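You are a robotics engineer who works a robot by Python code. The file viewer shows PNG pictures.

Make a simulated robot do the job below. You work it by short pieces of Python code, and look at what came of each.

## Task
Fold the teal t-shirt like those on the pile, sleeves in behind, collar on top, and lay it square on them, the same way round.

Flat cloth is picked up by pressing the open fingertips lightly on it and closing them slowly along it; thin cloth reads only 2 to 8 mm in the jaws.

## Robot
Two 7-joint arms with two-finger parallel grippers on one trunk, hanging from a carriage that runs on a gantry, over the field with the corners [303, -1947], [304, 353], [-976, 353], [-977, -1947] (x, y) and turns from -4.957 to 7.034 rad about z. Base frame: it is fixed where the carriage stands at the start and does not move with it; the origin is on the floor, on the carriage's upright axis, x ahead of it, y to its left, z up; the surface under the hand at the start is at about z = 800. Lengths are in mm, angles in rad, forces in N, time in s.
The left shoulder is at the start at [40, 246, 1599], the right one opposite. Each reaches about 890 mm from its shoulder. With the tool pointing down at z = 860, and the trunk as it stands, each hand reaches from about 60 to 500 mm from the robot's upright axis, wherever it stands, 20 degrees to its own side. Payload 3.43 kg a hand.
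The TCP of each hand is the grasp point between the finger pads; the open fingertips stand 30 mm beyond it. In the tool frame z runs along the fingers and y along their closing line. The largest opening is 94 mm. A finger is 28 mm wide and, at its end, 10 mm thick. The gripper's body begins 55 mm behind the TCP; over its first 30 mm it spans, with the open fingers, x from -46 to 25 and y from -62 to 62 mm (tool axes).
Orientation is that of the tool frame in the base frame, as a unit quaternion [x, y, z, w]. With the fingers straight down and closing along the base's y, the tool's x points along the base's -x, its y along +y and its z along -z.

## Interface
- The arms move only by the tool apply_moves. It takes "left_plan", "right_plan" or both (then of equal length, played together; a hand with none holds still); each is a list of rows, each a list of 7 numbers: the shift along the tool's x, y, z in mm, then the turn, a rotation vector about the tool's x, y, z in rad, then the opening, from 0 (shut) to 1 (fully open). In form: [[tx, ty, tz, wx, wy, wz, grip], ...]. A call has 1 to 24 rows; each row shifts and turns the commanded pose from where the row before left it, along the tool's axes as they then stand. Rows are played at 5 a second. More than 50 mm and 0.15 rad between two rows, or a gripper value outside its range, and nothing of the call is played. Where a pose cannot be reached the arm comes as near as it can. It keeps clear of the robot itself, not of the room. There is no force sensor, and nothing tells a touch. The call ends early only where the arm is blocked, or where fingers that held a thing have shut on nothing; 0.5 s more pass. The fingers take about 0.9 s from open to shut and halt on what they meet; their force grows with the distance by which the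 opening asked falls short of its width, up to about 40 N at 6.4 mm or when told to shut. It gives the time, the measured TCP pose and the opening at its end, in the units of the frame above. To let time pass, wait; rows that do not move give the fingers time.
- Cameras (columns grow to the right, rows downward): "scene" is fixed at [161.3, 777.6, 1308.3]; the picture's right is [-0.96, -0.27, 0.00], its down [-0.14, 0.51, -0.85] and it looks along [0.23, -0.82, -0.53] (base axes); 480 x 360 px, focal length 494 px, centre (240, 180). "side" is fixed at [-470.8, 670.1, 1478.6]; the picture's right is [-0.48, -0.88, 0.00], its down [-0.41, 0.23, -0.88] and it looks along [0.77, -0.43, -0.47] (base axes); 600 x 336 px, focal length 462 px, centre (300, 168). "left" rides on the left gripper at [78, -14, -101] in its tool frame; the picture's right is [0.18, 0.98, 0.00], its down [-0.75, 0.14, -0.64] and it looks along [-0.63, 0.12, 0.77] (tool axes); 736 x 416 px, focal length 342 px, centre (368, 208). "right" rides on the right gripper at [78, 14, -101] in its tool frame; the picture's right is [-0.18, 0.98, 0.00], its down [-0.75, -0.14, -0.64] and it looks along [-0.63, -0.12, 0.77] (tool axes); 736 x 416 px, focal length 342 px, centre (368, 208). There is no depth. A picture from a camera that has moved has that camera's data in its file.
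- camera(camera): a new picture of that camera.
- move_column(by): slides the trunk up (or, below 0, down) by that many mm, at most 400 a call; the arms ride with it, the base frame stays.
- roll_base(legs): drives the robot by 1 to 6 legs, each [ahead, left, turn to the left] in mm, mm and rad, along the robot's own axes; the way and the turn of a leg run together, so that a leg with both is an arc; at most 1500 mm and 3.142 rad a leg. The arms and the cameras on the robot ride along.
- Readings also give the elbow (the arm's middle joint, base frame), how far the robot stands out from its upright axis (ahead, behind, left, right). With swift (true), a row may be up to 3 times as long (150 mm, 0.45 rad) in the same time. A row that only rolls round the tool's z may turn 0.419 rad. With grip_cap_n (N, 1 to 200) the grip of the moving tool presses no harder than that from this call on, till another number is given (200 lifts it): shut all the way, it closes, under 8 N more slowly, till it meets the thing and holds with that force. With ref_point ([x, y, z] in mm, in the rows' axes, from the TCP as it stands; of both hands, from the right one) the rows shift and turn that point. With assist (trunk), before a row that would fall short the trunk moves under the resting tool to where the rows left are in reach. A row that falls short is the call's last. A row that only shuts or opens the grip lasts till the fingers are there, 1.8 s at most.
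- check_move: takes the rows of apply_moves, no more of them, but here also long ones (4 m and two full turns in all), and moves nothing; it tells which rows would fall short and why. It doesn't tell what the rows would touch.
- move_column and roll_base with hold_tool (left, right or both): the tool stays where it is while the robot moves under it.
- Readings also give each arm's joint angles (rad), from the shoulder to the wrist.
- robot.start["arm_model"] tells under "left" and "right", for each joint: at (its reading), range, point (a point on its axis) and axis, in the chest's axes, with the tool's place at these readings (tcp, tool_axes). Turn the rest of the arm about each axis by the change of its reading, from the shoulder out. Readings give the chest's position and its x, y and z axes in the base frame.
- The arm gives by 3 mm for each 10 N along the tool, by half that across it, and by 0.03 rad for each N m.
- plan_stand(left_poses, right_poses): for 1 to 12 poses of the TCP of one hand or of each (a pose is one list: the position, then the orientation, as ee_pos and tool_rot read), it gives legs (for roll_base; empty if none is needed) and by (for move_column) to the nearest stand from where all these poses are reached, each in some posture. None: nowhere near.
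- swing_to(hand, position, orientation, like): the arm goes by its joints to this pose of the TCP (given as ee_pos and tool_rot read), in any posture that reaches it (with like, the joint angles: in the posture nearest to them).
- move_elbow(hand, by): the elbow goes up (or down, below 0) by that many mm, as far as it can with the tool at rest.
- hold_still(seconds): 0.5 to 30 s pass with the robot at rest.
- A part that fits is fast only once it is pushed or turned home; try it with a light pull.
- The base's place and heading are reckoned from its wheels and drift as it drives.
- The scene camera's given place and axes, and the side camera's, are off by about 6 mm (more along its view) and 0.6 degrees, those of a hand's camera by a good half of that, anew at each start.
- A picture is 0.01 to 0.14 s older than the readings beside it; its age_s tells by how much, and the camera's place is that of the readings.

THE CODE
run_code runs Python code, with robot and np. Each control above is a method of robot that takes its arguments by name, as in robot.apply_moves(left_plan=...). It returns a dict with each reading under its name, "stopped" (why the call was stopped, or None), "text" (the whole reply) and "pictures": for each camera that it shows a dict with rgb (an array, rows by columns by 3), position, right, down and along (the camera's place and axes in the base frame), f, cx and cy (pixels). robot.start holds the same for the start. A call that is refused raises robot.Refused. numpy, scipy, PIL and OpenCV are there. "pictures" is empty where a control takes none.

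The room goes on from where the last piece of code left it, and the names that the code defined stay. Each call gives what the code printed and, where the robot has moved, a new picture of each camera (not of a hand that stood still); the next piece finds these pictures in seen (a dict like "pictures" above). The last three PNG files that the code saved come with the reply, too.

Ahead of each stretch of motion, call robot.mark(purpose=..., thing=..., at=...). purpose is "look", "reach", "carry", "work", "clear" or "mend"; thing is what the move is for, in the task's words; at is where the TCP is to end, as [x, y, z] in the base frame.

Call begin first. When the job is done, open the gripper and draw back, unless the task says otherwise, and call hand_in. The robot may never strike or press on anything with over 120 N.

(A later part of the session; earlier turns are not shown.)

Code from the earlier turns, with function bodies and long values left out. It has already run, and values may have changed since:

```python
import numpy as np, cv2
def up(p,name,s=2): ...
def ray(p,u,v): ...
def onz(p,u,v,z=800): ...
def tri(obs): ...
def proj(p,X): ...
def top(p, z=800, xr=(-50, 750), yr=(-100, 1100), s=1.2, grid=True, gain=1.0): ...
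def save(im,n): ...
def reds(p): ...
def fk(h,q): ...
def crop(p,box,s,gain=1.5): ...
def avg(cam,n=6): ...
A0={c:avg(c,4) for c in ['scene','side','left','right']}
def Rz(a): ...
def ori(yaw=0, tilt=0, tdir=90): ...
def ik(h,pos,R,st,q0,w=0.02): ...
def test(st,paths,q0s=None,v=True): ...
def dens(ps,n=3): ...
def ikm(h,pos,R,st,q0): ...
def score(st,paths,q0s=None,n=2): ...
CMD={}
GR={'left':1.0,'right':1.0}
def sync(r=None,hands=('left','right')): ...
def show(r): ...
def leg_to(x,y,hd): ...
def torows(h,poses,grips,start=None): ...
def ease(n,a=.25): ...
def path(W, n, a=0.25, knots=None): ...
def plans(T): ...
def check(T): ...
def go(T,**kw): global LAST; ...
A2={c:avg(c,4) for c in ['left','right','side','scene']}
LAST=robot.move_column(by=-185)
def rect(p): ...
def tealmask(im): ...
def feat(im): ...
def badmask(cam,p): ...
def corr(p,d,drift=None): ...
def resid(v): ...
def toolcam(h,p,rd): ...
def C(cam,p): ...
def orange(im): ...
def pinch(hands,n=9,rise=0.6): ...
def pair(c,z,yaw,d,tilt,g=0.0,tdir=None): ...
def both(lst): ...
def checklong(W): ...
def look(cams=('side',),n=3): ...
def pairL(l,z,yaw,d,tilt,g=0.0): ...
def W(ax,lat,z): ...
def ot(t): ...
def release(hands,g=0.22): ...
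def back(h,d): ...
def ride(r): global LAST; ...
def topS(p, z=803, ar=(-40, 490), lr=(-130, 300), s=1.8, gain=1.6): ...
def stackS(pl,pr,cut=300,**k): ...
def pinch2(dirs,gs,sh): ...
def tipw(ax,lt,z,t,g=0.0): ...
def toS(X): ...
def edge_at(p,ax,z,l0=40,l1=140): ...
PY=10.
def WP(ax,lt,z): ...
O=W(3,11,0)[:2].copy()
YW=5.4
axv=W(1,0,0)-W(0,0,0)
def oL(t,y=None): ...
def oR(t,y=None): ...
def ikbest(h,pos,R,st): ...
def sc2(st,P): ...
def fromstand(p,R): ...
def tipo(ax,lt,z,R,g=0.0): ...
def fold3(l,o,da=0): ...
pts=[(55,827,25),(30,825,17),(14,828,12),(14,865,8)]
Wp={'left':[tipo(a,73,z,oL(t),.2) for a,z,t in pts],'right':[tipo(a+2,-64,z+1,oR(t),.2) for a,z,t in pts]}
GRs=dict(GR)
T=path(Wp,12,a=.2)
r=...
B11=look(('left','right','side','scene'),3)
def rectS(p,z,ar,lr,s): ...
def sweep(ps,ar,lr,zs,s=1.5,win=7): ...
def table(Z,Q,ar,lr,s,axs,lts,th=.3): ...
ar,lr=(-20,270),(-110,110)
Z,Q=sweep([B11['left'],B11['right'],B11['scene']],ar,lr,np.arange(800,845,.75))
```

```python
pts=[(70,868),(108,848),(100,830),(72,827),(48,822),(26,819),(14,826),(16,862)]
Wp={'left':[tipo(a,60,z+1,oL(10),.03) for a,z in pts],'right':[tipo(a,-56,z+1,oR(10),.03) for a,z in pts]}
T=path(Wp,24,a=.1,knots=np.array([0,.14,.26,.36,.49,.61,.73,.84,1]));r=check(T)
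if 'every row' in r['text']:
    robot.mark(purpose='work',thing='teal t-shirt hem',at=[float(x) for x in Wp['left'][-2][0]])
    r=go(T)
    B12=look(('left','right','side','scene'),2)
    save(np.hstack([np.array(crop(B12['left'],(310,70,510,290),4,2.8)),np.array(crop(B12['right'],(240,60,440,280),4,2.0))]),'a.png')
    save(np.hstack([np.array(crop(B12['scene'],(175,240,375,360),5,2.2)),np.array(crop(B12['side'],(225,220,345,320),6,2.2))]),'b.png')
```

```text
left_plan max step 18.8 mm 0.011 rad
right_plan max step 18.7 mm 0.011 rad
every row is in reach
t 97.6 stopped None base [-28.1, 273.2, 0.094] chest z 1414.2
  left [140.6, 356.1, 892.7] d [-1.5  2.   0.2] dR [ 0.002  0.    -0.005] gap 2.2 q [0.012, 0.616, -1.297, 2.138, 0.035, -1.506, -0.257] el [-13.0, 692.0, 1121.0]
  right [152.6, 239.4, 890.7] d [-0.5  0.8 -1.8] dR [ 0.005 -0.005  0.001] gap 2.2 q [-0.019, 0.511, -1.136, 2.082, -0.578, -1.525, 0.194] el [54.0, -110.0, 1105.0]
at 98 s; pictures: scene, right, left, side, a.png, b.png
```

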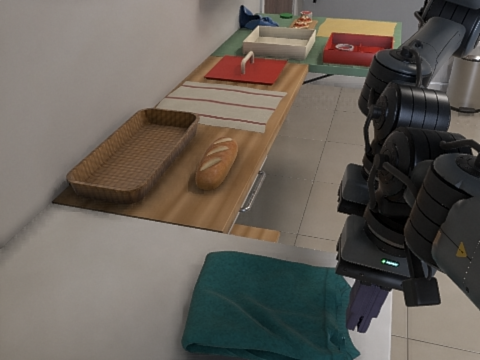

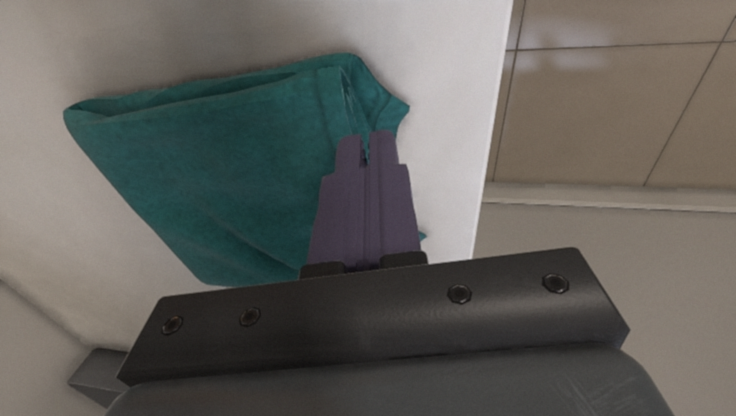

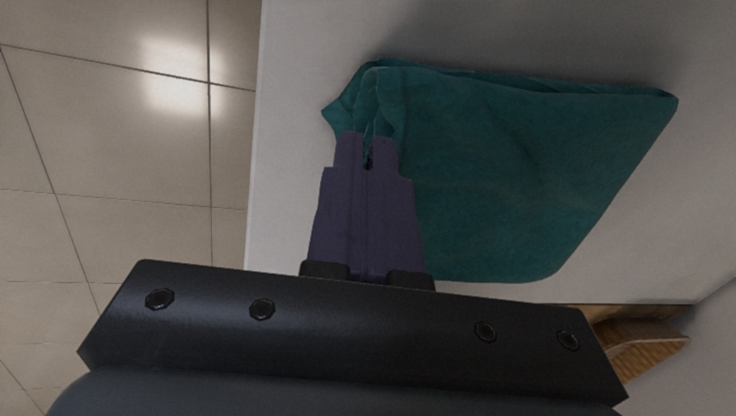

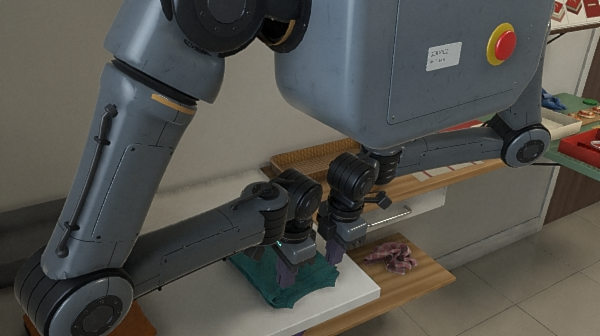

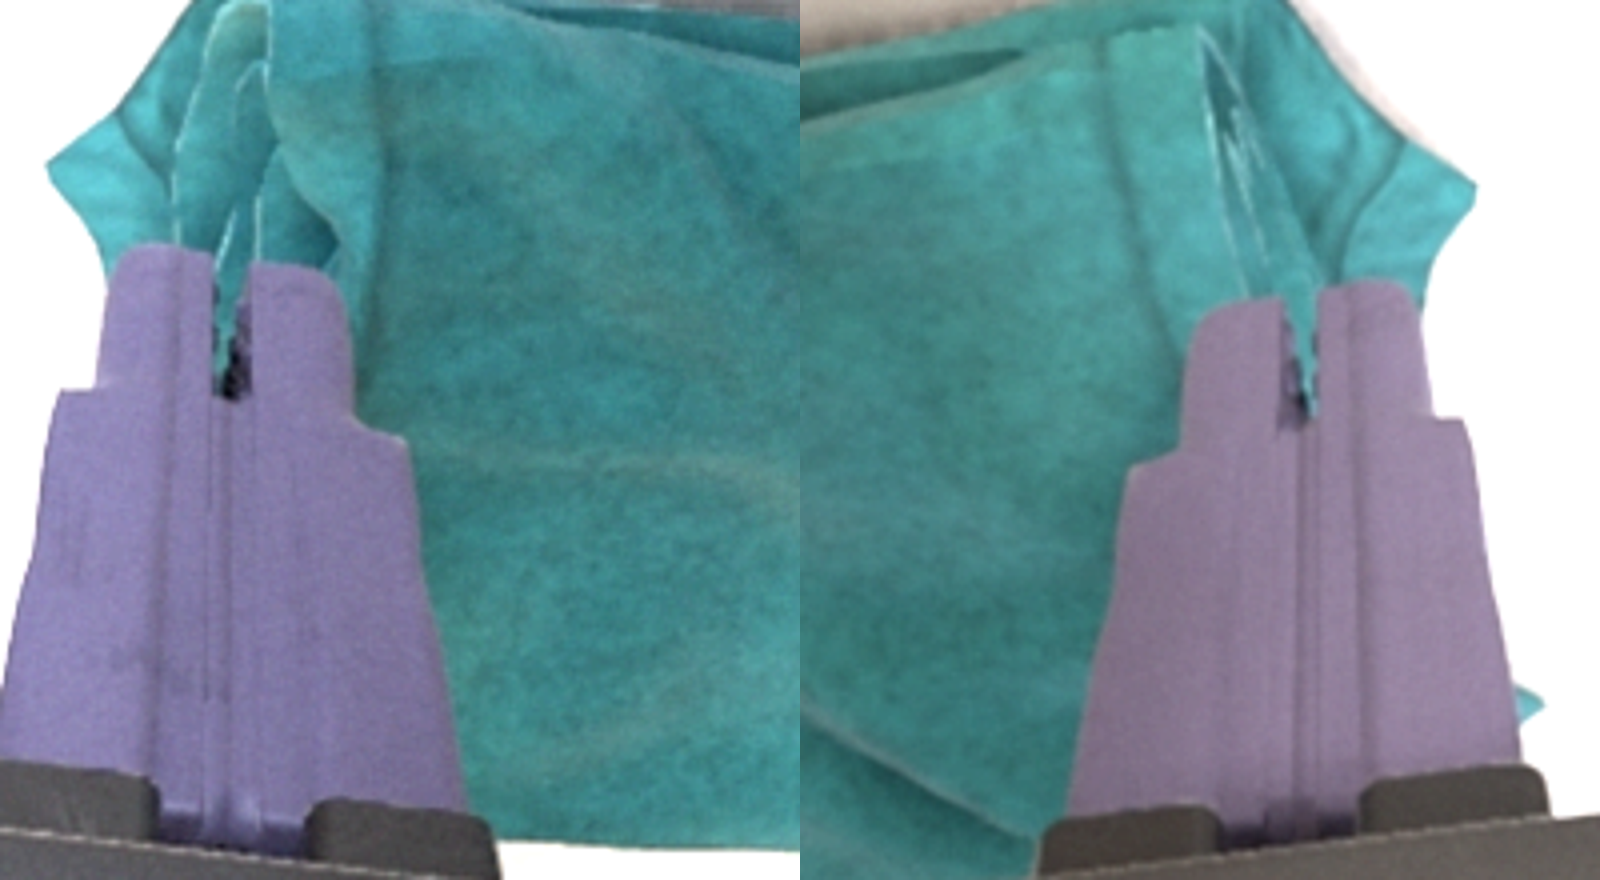

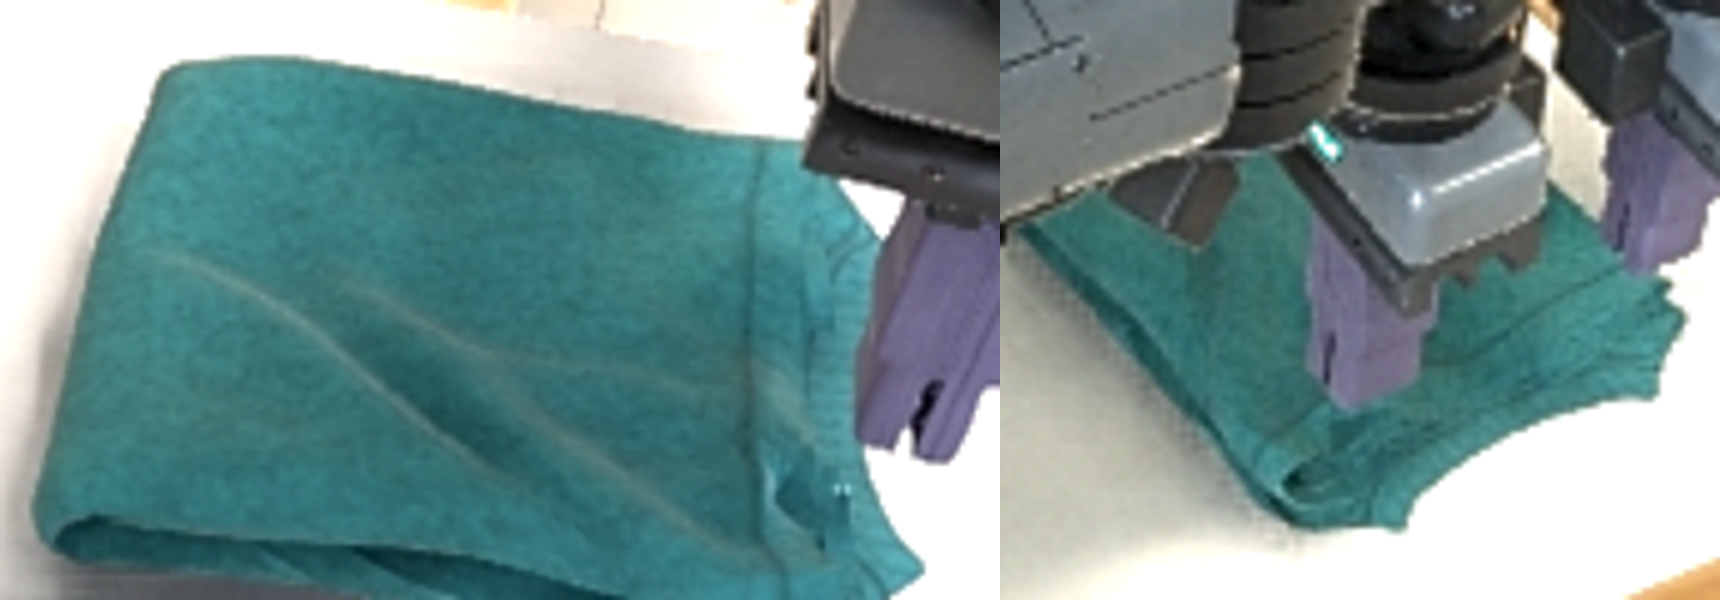

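```python
# how far the hand camera stands out (for the wall beside the pile)
p=C('scene',A2['scene']);Rt=ori(-7);o,d=ray(p,435,78);ot_,dt=Rt.inv().apply(o-[227.6,443.4,1085]),Rt.inv().apply(d)
for y in(0,-14,-35): print((ot_+dt*(y-ot_[1])/dt[1]).round(0))
TAU=-18
Wp={'left':[tipo(110,58,880,oL(-4),.25),tipo(220,57,858,oL(TAU),.37)],'right':[tipo(110,-59,880,oR(-4),.25),tipo(224,-61,858,oR(TAU),.37)]}
T=path(Wp,11,a=.35);r=check(T)
if 'every row' in r['text']:
    robot.mark(purpose='reach',thing='folded teal t-shirt',at=[float(x) for x in W(228,57,835)])
    r=go(T)
    B13=look(('left','right','side','scene'),2)
    save(np.vstack([np.hstack([topS(B13[c],z=z,ar=(-20,280),lr=(-130,130),s=1.7) for c in['side','scene','left','right']]) for z in(803,816)]),'b.png')
```

```text
[ 103.    0. -116.]
[ 102.  -14. -111.]
[ 102.  -35. -104.]
left_plan max step 27.0 mm 0.065 rad
right_plan max step 27.2 mm 0.065 rad
every row is in reach
t 100.6 stopped None base [-28.1, 273.2, 0.094] chest z 1414.4
  left [359.2, 372.3, 887.7] d [-0.7  0.6  1.2] dR [ 0.005 -0.001 -0.006] gap 34.7 q [0.126, -0.148, -0.318, 1.44, 0.003, -1.902, -1.223] el [67.0, 467.0, 1087.0]
  right [374.5, 255.3, 885.2] d [-0.5  0.7 -1.3] dR [ 0.002 -0.003  0.001] gap 33.2 q [0.143, -0.187, -0.283, 1.391, -0.129, -1.883, -1.119] el [105.0, 108.0, 1091.0]
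at 101 s; pictures: scene, right, left, side, b.png
```

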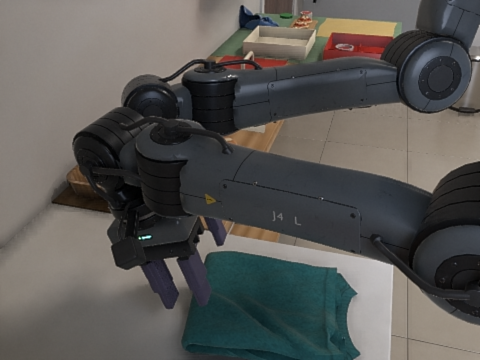

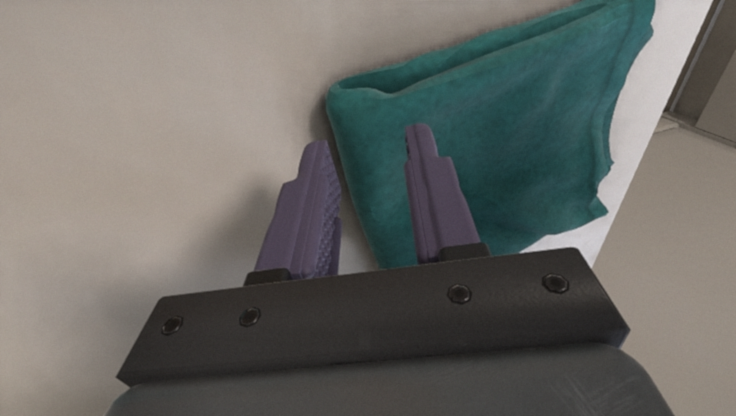

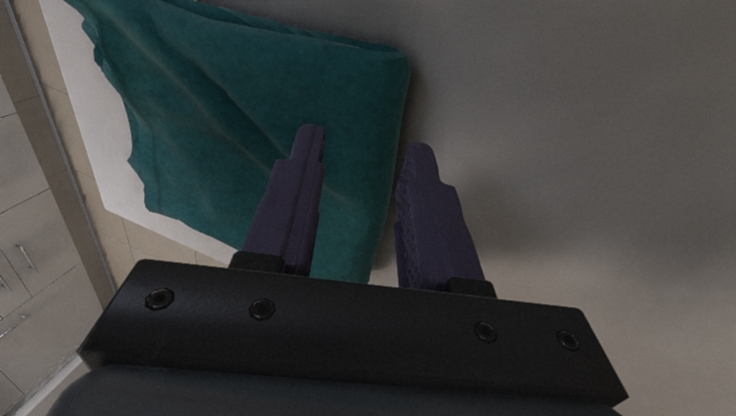

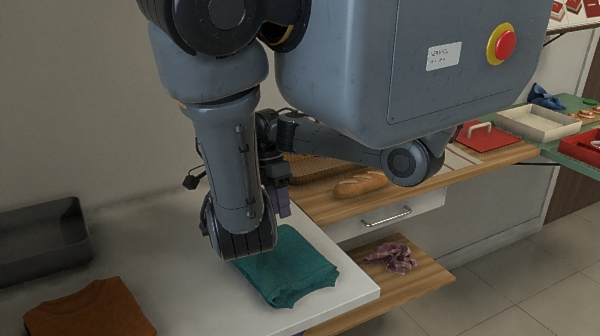

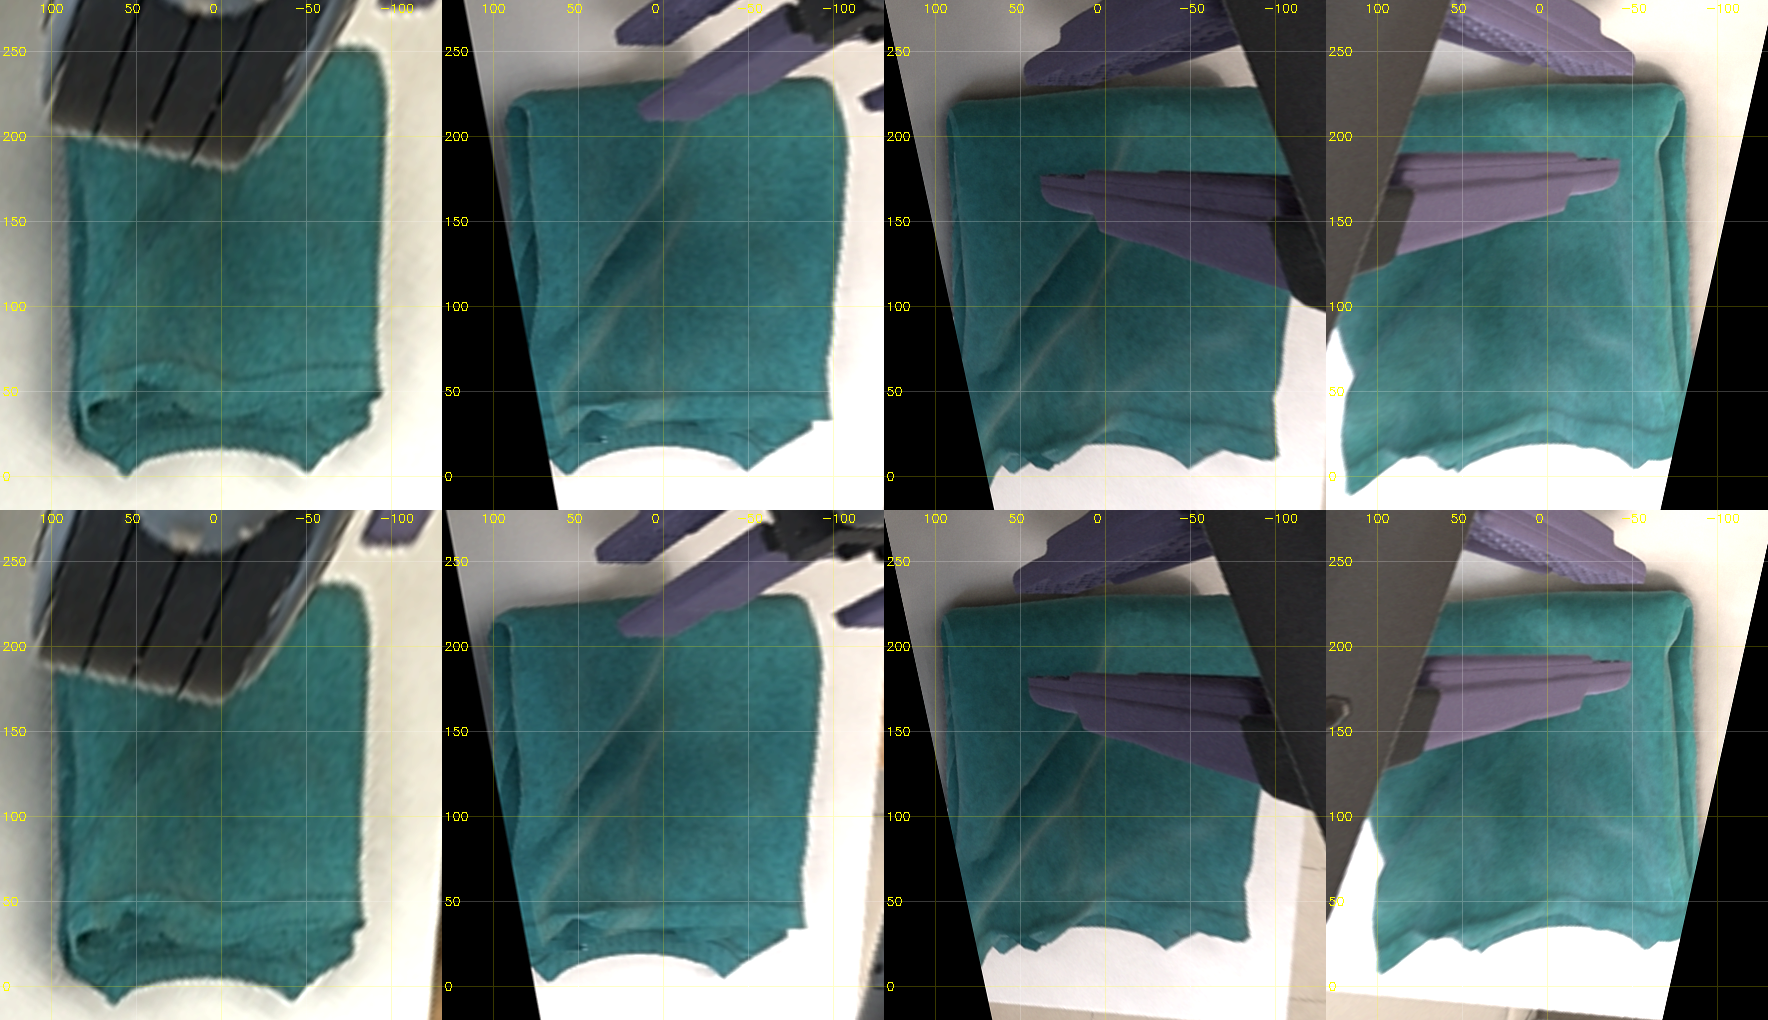

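```python
Wp={'left':[tipo(218,61,830,oL(TAU),.37),tipo(216.5,61,806,oL(TAU),.37)],'right':[tipo(222.5,-59,830,oR(TAU),.37),tipo(221,-59,806.5,oR(TAU),.37)]}
T=path(Wp,6,a=.5);r=check(T)
if 'every row' in r['text']:
    r=go(T)
    B14=look(('left','right'),2)
    save(np.hstack([np.array(crop(B14['left'],(220,50,470,270),3,2.8)),np.array(crop(B14['right'],(270,50,520,270),3,2.0))]),'a.png')
```

```text
left_plan max step 13.1 mm 0.000 rad
right_plan max step 12.9 mm 0.000 rad
every row is in reach
t 102.5 stopped None base [-28.2, 273.2, 0.094] chest z 1414.6
  left [354.3, 376.3, 837.0] d [-1.8  1.   2.5] dR [ 0.004 -0.003 -0.006] gap 34.1 q [0.129, -0.143, -0.3, 1.297, -0.01, -1.759, -1.229] el [68.0, 469.0, 1087.0]
  right [370.7, 257.5, 837.0] d [-1.1  1.2  2. ] dR [-0.    -0.003  0.002] gap 34.4 q [0.164, -0.178, -0.29, 1.236, -0.133, -1.744, -1.108] el [112.0, 106.0, 1092.0]
at 103 s; pictures: scene, right, left, side, a.png
```

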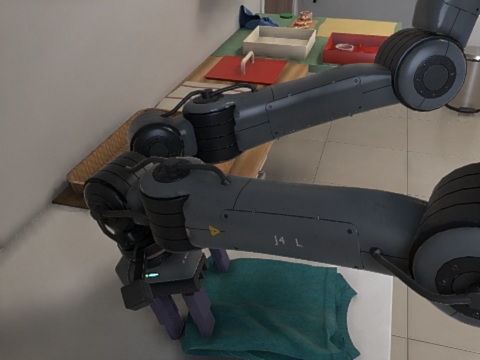

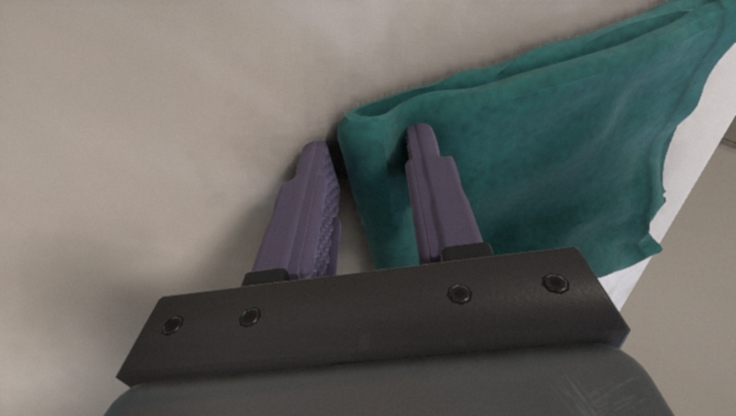

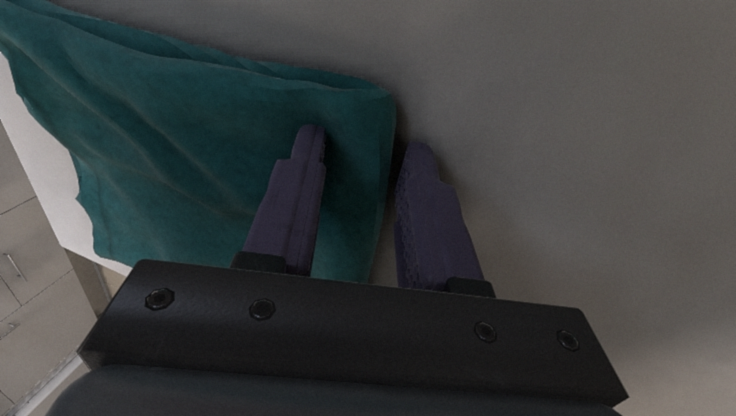

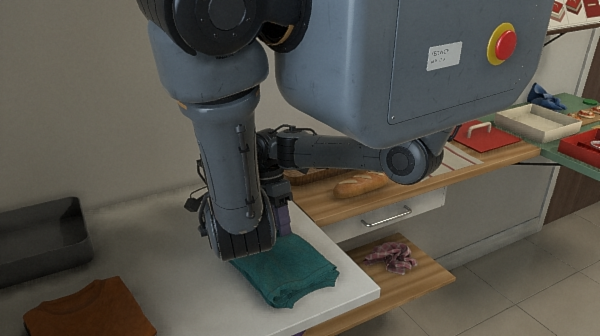

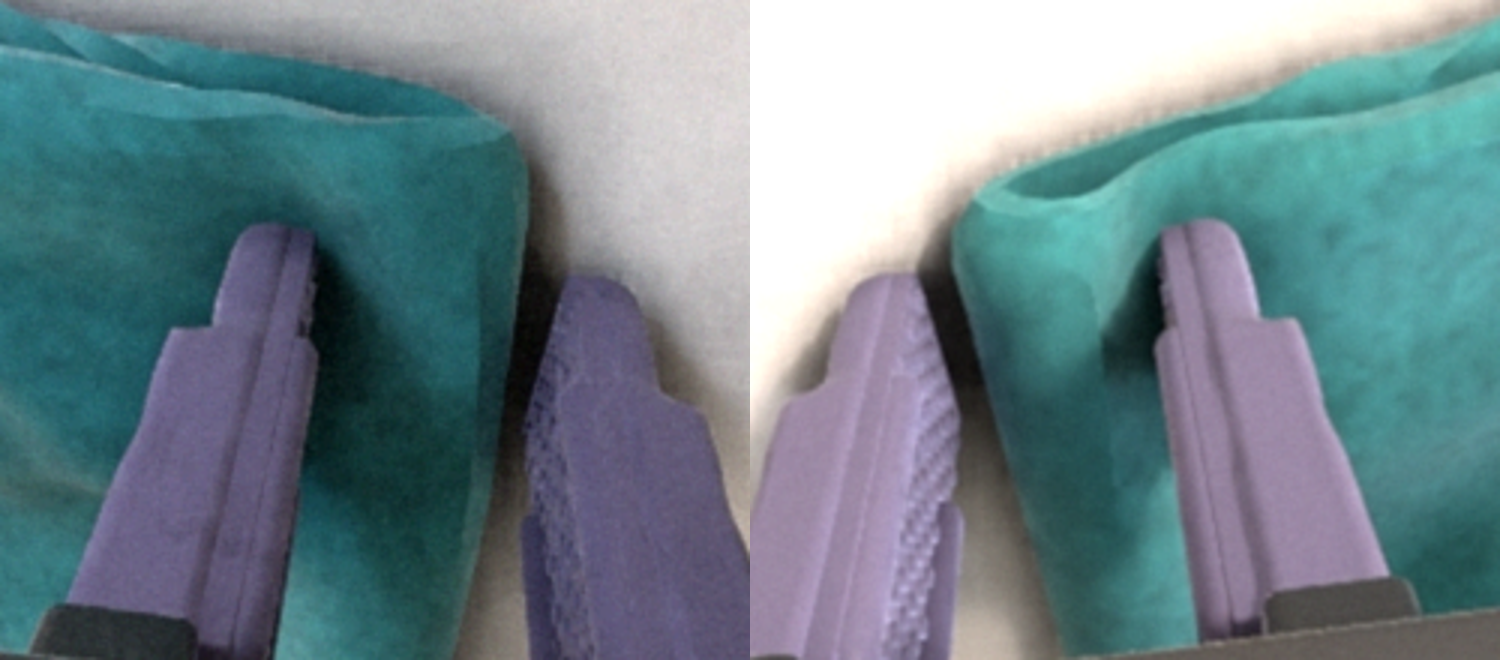

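```python
r=pinch2({'left':-axv,'right':-axv},[.305,.245,.185,.13,0,0,0],[2,5,8,11,13.5,14.5,14.5])
B15=look(('left','right','scene'),1)
save(np.hstack([np.array(crop(B15['left'],(220,50,470,270),3,2.8)),np.array(crop(B15['right'],(270,50,520,270),3,2.0))]),'a.png')
save(np.hstack([topS(B15[c],z=810,ar=(-20,280),lr=(-130,130),s=2) for c in['scene','left','right']]),'b.png')
```

```text
t 104.0 stopped None base [-28.0, 273.2, 0.094] chest z 1414.5
  left [343.3, 375.2, 837.9] d [1.7 1.2 3.4] dR [-0.    -0.004 -0.005] gap 7.4 q [0.089, -0.138, -0.307, 1.347, -0.01, -1.768, -1.222] el [55.0, 470.0, 1084.0]
  right [360.7, 257.6, 837.6] d [3.3 2.7 2.6] dR [ 0.005 -0.013  0.004] gap 8.1 q [0.124, -0.171, -0.302, 1.288, -0.136, -1.747, -1.101] el [98.0, 102.0, 1088.0]
at 104 s; pictures: scene, right, left, side, a.png, b.png
```

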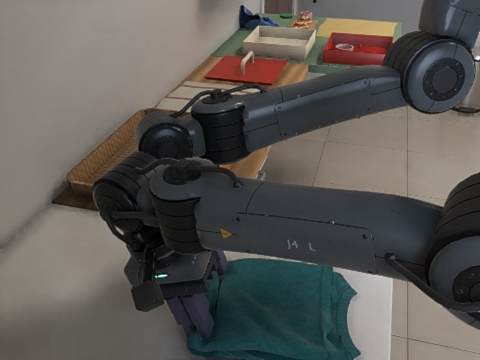

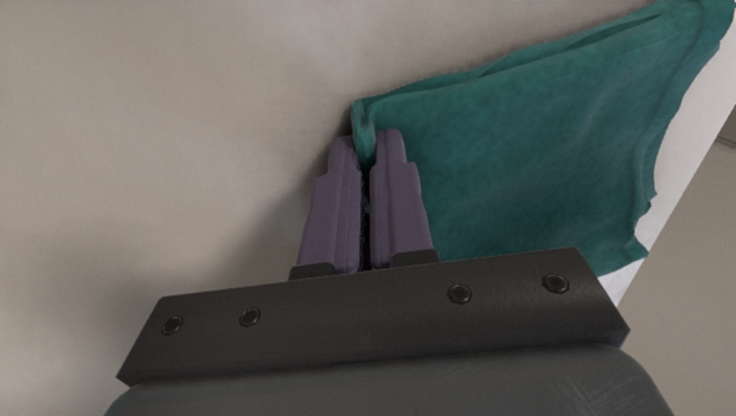

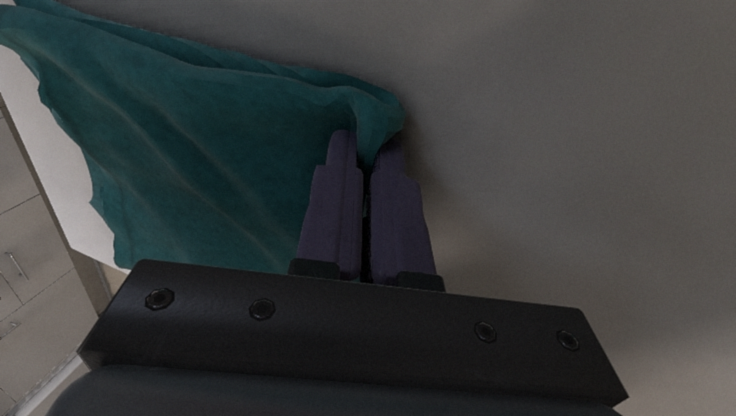

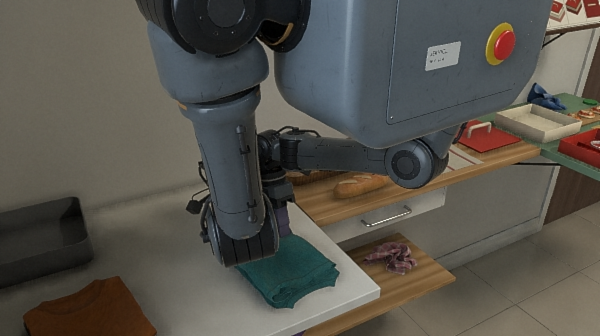

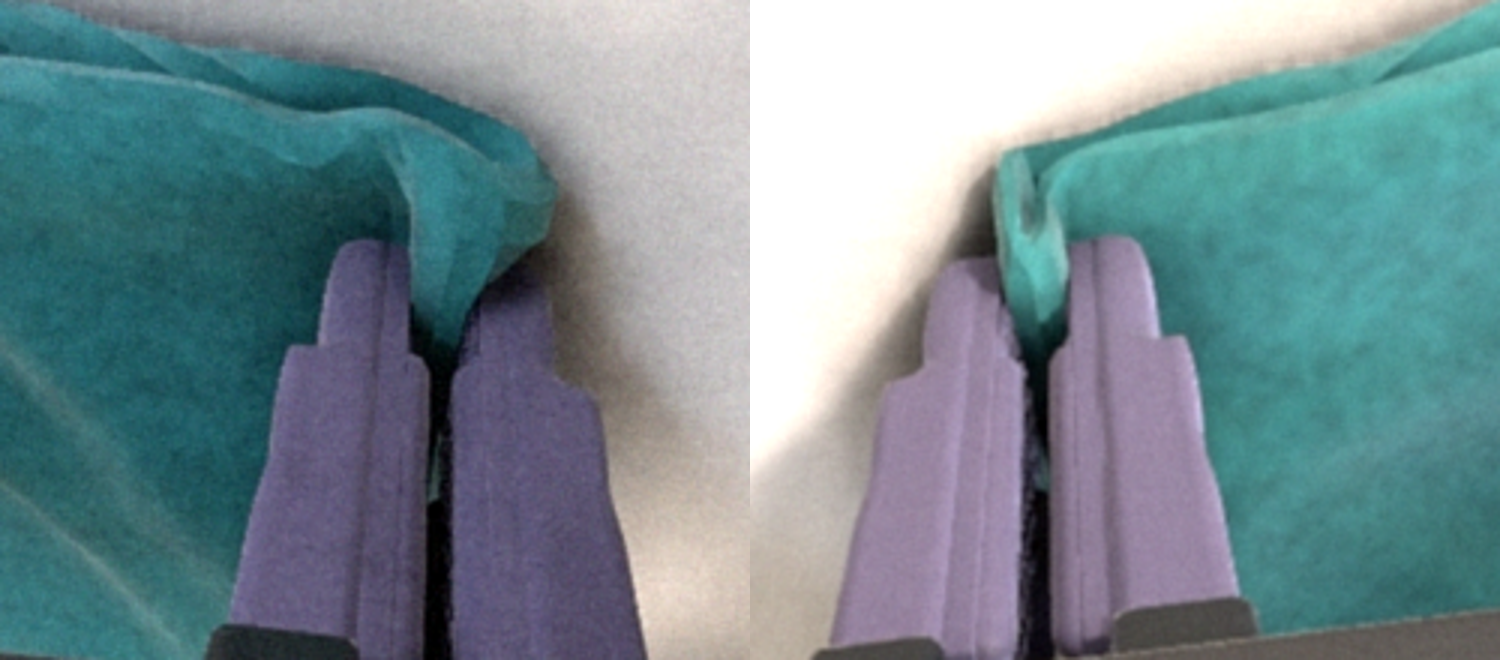

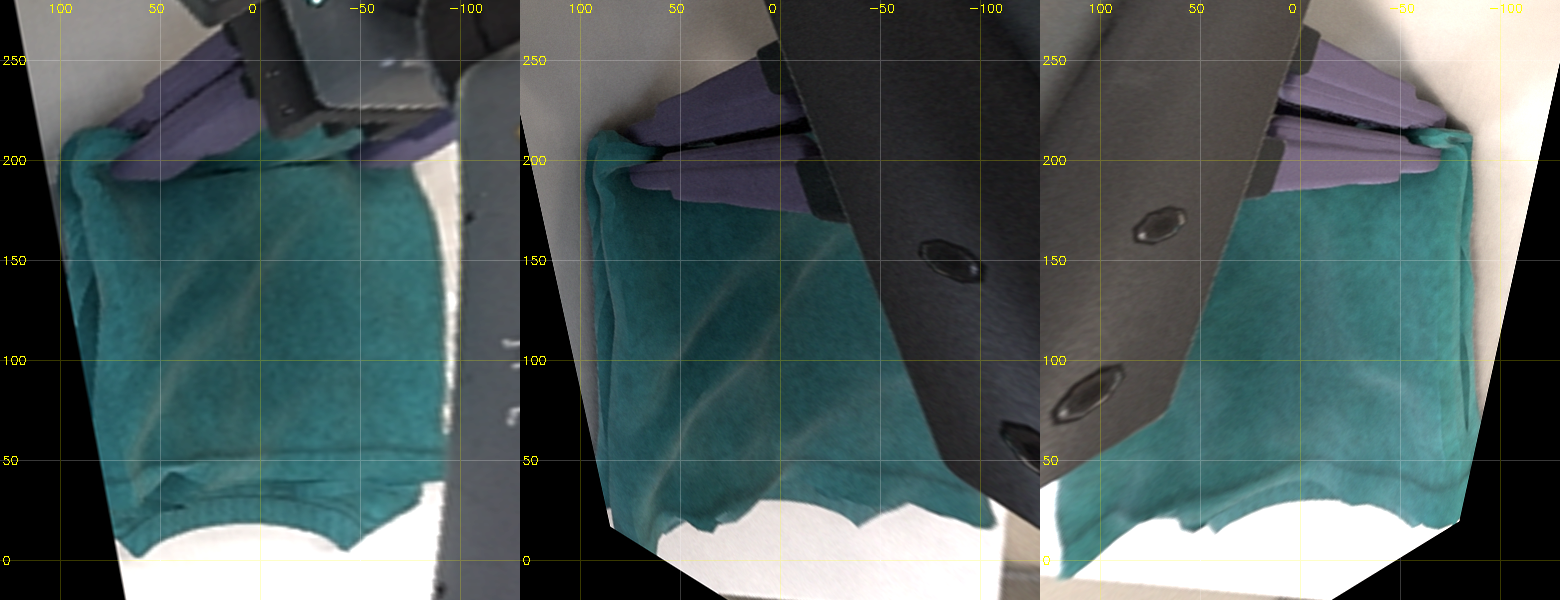

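```python
def grip2(c,z,yaw,t,skew=0,g=0.0,dl=57.5,dr=-63):
    # both hands from the fingertip line's centre c (x,y), its height, heading and lean
    a=np.radians(yaw);u=np.array([np.cos(a),np.sin(a),0]);v=np.array([-np.sin(a),np.cos(a),0]);c=np.array([c[0],c[1],z],float)
    RL,RR=oL(t,yaw),oR(t,yaw)
    return (c+v*dl+u*skew-RL.apply([0,0,30]),RL,g),(c+v*dr-u*skew-RR.apply([0,0,30]),RR,g)
lay=[grip2(WP(a,0,0),z,PY,t) for a,z,t in[(205,1065,50),(195,1030,50),(110,935,52),(21,851,55),(-20,880,55)]]
p4={h:[(p,R) for p,R,g in w] for h,w in both(lay).items()}
cam=np.array(A0['scene']['position'])
for bx,hd in[(-150,35),(-200,30),(-200,38),(-250,25),(-250,32),(-300,25),(-300,32)]:
    st=(bx,345,np.radians(hd),1414);pts=ikbest('left',*p4['left'][0],st)[3]
    rel=Rz(-st[2]).apply(WP(205,0,0)-[bx,345,0])
    print(bx,hd,sc2(st,p4),'rel',rel.round(0)[:2],'j5,j6',pts[4].round(0),pts[5].round(0),np.linalg.norm(pts[3:6]-cam,axis=1).round(0))
```

```text
-150 35 [('l', '0.35', '2.5', '0.0', '213', '756'), ('r', '0.21', '2.9', '0.0', '250', '637')] rel [624.  23.] j5,j6 [ 100.  745. 1177.] [ 172.  749. 1206.] [402. 149. 106.]
-200 30 [('l', '0.36', '2.4', '0.0', '213', '756'), ('r', '0.29', '2.7', '0.0', '234', '637')] rel [663.  52.] j5,j6 [  99.  742. 1179.] [ 172.  749. 1206.] [401. 148. 106.]
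-200 38 [('l', '0.35', '2.5', '0.0', '213', '756'), ('r', '0.26', '2.8', '0.0', '235', '637')] rel [664. -41.] j5,j6 [  97.  747. 1184.] [ 172.  749. 1206.] [395. 143. 106.]
-250 25 [('l', '0.37', '2.2', '0.0', '213', '756'), ('r', '0.24', '3.1', '0.0', '234', '637')] rel [701.  89.] j5,j6 [  99.  739. 1181.] [ 172.  749. 1206.] [399. 147. 106.]
-250 32 [('l', '0.36', '2.4', '0.0', '213', '756'), ('r', '0.34', '3.1', '0.0', '234', '637')] rel [707.   2.] j5,j6 [  97.  745. 1186.] [ 172.  749. 1206.] [393. 142. 106.]
-300 25 [('l', '0.35', '2.2', '0.0', '213', '756'), ('r', '0.27', '2.9', '0.0', '234', '637')] rel [746.  67.] j5,j6 [  97.  737. 1186.] [ 172.  749. 1206.] [392. 144. 106.]
-300 32 [('l', '0.34', '2.6', '0.0', '213', '756'), ('r', '0.3', '3.3', '0.0', '234', '637')] rel [749. -24.] j5,j6 [  95.  744. 1193.] [ 172.  749. 1206.] [383. 137. 106.]
at 104 s; pictures: none, as the robot has not moved
```

```python
ST4=(-180,343,np.radians(33))
c0=np.array(LAST['chest position']);h0=np.arctan2(LAST['chest axes'][0][1],LAST['chest axes'][0][0])
endc=c0+Rz(h0).apply([520,20,0]);endyaw=np.degrees(h0)+PY-33;print(endc,endyaw)
lift=[grip2(W(210,4,0),850,YW,-13,-2.5),grip2(W(238,6,0),950,YW-3,3,-1),grip2(W(292,12,0),1040,YW-12,28,0),grip2(endc,1078,endyaw,48,0)]
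T=path(both(lift),20,a=.3);r=check(T)
if 'every row' in r['text']:
    robot.mark(purpose='carry',thing='folded teal t-shirt',at=[float(x) for x in lay[3][0][0]])
    r=go(T)
    B16=look(('left','right','side','scene'),1)
    save(np.hstack([np.array(crop(B16['scene'],(0,0,300,360),3,2.0))]),'a.png')
```

```text
[ 489.70943248  337.58618256 1414.5       ] -17.9399230763257
left_plan max step 29.4 mm 0.084 rad
right_plan max step 28.9 mm 0.084 rad
right hand would fall short: row 14, 15, 16, 17, 18, 19 (row 14: the arm would meet the robot's body; short by 12.0 mm and 0.087 rad; the last pose is in reach with the trunk moved by 50.0 mm; with assist the robot looks for a place from which the rows are in reach)
at 104 s; pictures: scene, side
```

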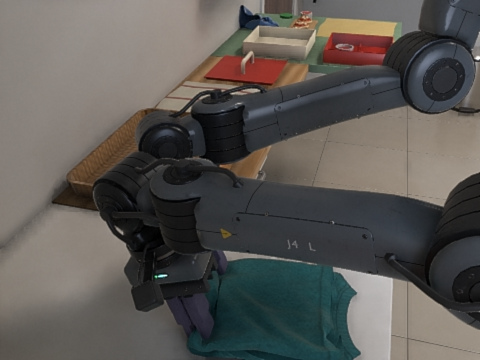

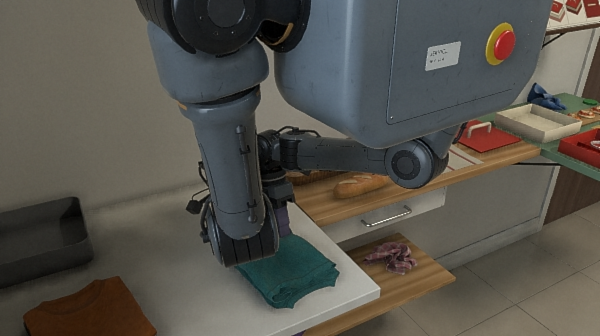

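```python
def virt(item,st):
    D=Rz(h0-st[2]);return tuple((D.apply(p-np.array([st[0],st[1],0]))+[c0[0],c0[1],0],D*R,g) for p,R,g in item)
def chk(lst):
    Wd=both(lst);r=robot.check_move(**{h+'_plan':torows(h,[(p,R) for p,R,g in w],[g for p,R,g in w]) for h,w in Wd.items()});return r['text']
def mk(st,short=120,tilts=(48,50,50,52,55,55)):
    lay=[grip2(WP(a,0,0),z,PY,t) for (a,z),t in zip([(205,1065),(195,1030),(110,935),(21,851),(-20,880)],tilts[1:])]
    f=np.array([np.cos(st[2]),np.sin(st[2]),0]);pre=grip2(WP(205,0,0)-f*short,1078,PY,tilts[0])
    v=virt(pre,st);e=(v[0][0]+v[1][0])/2+v[0][1].apply([0,0,30]);ey=np.degrees(h0-st[2])+PY
    s0=W(210,4,0)
    lift=[grip2(s0,850,YW,-13,-2.5),grip2(s0+(e-s0)*.2,950,YW+(ey-YW)*.15,3,-1),grip2(s0+(e-s0)*.6,1040,YW+(ey-YW)*.55,tilts[0]*.6,0),v]
    return lift,lay,e
for bx,hd in[(-180,33),(-180,25),(-200,20),(-220,15),(-250,25),(-250,20),(-280,30),(-300,25)]:
    st=(bx,343,np.radians(hd));lift,lay,e=mk(st)
    print(bx,hd,e.round(0),chk(lift+[virt(i,st) for i in lay])[:330])
```

```text
-180 33 [ 497.  346. 1078.] right hand would fall short: row 4, 5 (row 4: the arm would meet the robot's body; short by 58.0 mm and 0.384 rad; the last pose is in reach with the trunk moved by 50.0 mm; with assist the robot looks for a place from which the rows are in reach)
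-180 25 [ 479.  434. 1078.] right hand would fall short: row 4, 5 (row 4: the arm would meet the robot's body; short by 61.0 mm and 0.297 rad; no clear posture reaches the last pose from here; with assist the robot looks for a place from which the rows are in reach)
-200 20 [ 481.  483. 1078.] every row is in reach
-220 15 [ 479.  533. 1078.] left hand would fall short: row 4 (row 4: the arm would meet the robot's body; short by 36.0 mm and 0.105 rad; another posture of the arm reaches the last pose; with assist the robot looks for a place from which the rows are in reach)
right hand would fall short: row 8 (row 8: the arm would meet the robot's body; short by 16.0 m
-250 25 [ 545.  410. 1078.] every row is in reach
-250 20 [ 529.  470. 1078.] every row is in reach
-280 30 [ 582.  337. 1078.] every row is in reach
-300 25 [ 592.  393. 1078.] every row is in reach
at 104 s; pictures: scene, side
```

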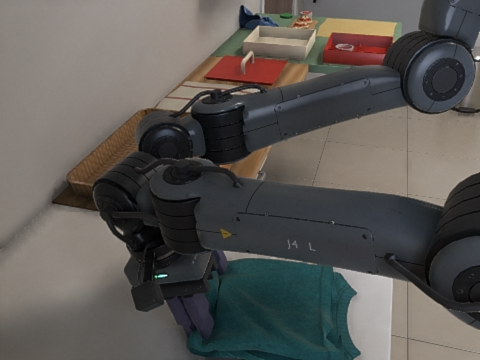

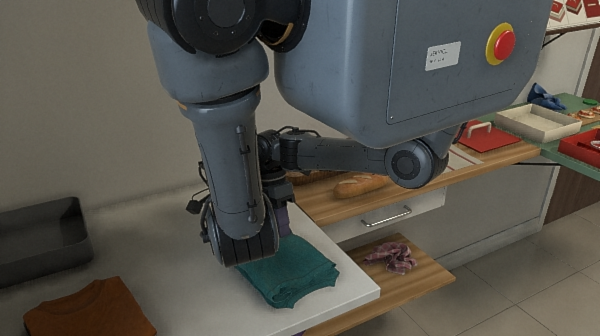

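```python
ST4=(-245,343,np.radians(22));lift,lay,e=mk(ST4,short=110);print(e,chk(lift+[virt(i,ST4) for i in lay]))
T=path(both(lift),22,a=.3);r=check(T)
if 'every row' in r['text']:
    robot.mark(purpose='carry',thing='folded teal t-shirt',at=[float(x) for x in lay[3][0][0]])
    r=go(T)
    B16=look(('left','right','side','scene'),1)
    save(np.hstack([np.array(crop(B16['side'],(50,50,350,336),4,2.0))]),'a.png')
```

```text
[ 541.05165482  448.66586775 1078.        ] every row is in reach
left_plan max step 25.9 mm 0.074 rad
right_plan max step 25.4 mm 0.074 rad
every row is in reach
t 108.9 stopped None base [-28.1, 273.2, 0.094] chest z 1413.6
  left [525.0, 511.0, 1098.9] d [-1.2 -0.2  0.8] dR [ 0.001 -0.003 -0.001] gap 6.5 q [0.096, -0.162, 0.086, 1.976, -0.286, -1.244, -1.614] el [58.0, 474.0, 1083.0]
  right [509.1, 392.3, 1097.2] d [-2.5  0.7 -0.9] dR [ 0.003 -0.006  0.002] gap 7.1 q [0.853, 0.084, -1.328, 1.569, 0.051, -1.641, -0.154] el [294.0, 55.0, 1196.0]
at 110 s; pictures: scene, right, left, side, a.png
```

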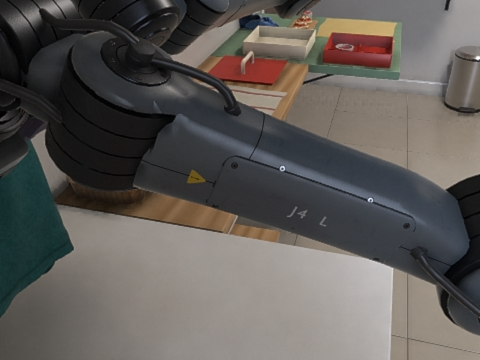

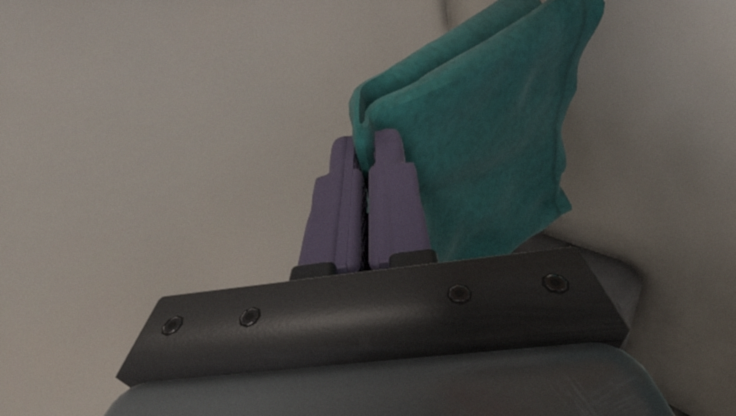

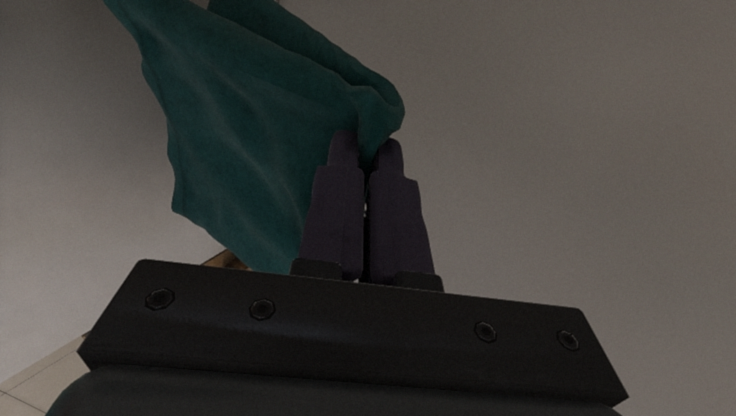

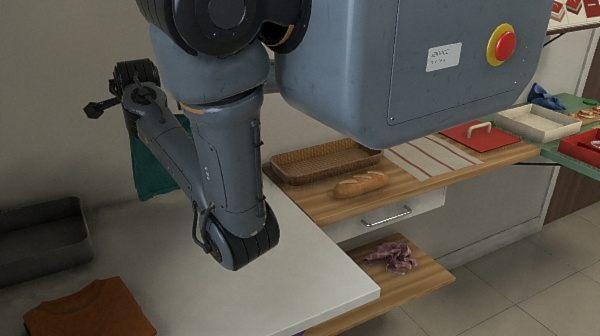

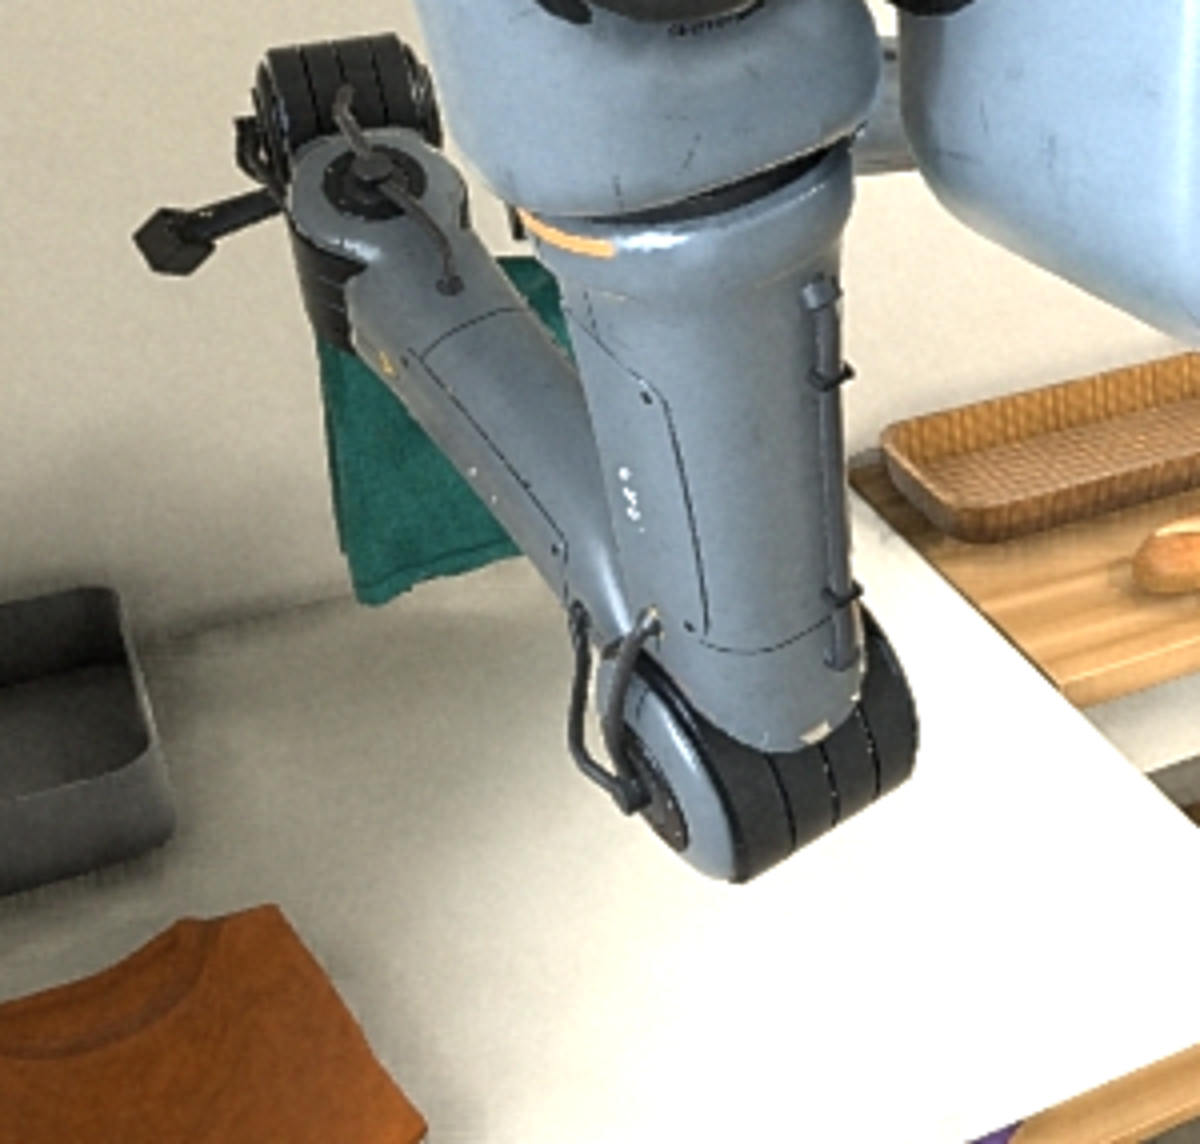

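```python
X,err=tri([(B16['side'],141,200.5),(B16['right'],571,208)]);print('hem left corner',X,err)
pl,Rl=CMD['left'];ftl=pl+Rl.apply([0,0,30]);ya=np.degrees(h0-ST4[2])+PY
print('rel to left fingertip',Rz(-np.radians(ya)).apply(X-ftl).round(0))
lg=leg_to(*ST4);print(lg)
if X[2]>865:
    ride(robot.roll_base(legs=[lg]));print(LAST['text'])
    B17=look(('left','right','side'),1)
```

```text
hem left corner [522.6 540.  893.5] [4.1, 4.1]
rel to left fingertip [ -29.   28. -184.]
[-194.89456165710544, 119.57876659168163, 0.2899724354387525]
t 112.5 stopped None base [-246.2, 343.8, 0.376] chest z 1413.5
  left [218.0, 732.6, 1099.0] d [-1.3 -0.1  1. ] dR [ 0.004 -0.    -0.003] gap 6.5 q [0.098, -0.161, 0.086, 1.976, -0.288, -1.248, -1.614] el [-218.0, 564.0, 1083.0]
  right [237.6, 613.9, 1097.1] d [-1.9  0.  -0.9] dR [ 0.005 -0.004  0.001] gap 7.1 q [0.853, 0.084, -1.326, 1.567, 0.051, -1.639, -0.154] el [127.0, 229.0, 1196.0]
time: 112.5
left_ee_pos: [218.0, 732.6, 1099.0]
left_tool_rot: [0.591, 0.697, 0.312, 0.262]
left_finger_gap: 6.5
left_joint angles: [0.098, -0.161, 0.086, 1.976, -0.288, -1.248, -1.614]
left_elbow: [-218.0, 564.0, 1083.0]
right_ee_pos: [237.6, 613.9, 1097.1]
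right_tool_rot: [0.697, -0.589, 0.262, -0.314]
right_finger_gap: 7.1
right_joint angles: [0.853, 0.084, -1.326, 1.567, 0.051, -1.639, -0.154]
right_elbow: [127.0, 229.0, 1196.0]
trunk travel left (down, up): [-567.0, 214.0]
robot x, y, heading: [-246.2, 343.8, 0.376]
stands out: [600.0, 90.0, 310.0, 320.0]
chest position: [-243.1, 345.0, 1413.5]
chest axes: [[0.9295, 0.3689, -0.0002], [-0.3689, 0.9295, 0.0002], [0.0003, -0.0001, 1.0]]
at 114 s; pictures: scene, right, left, side
```

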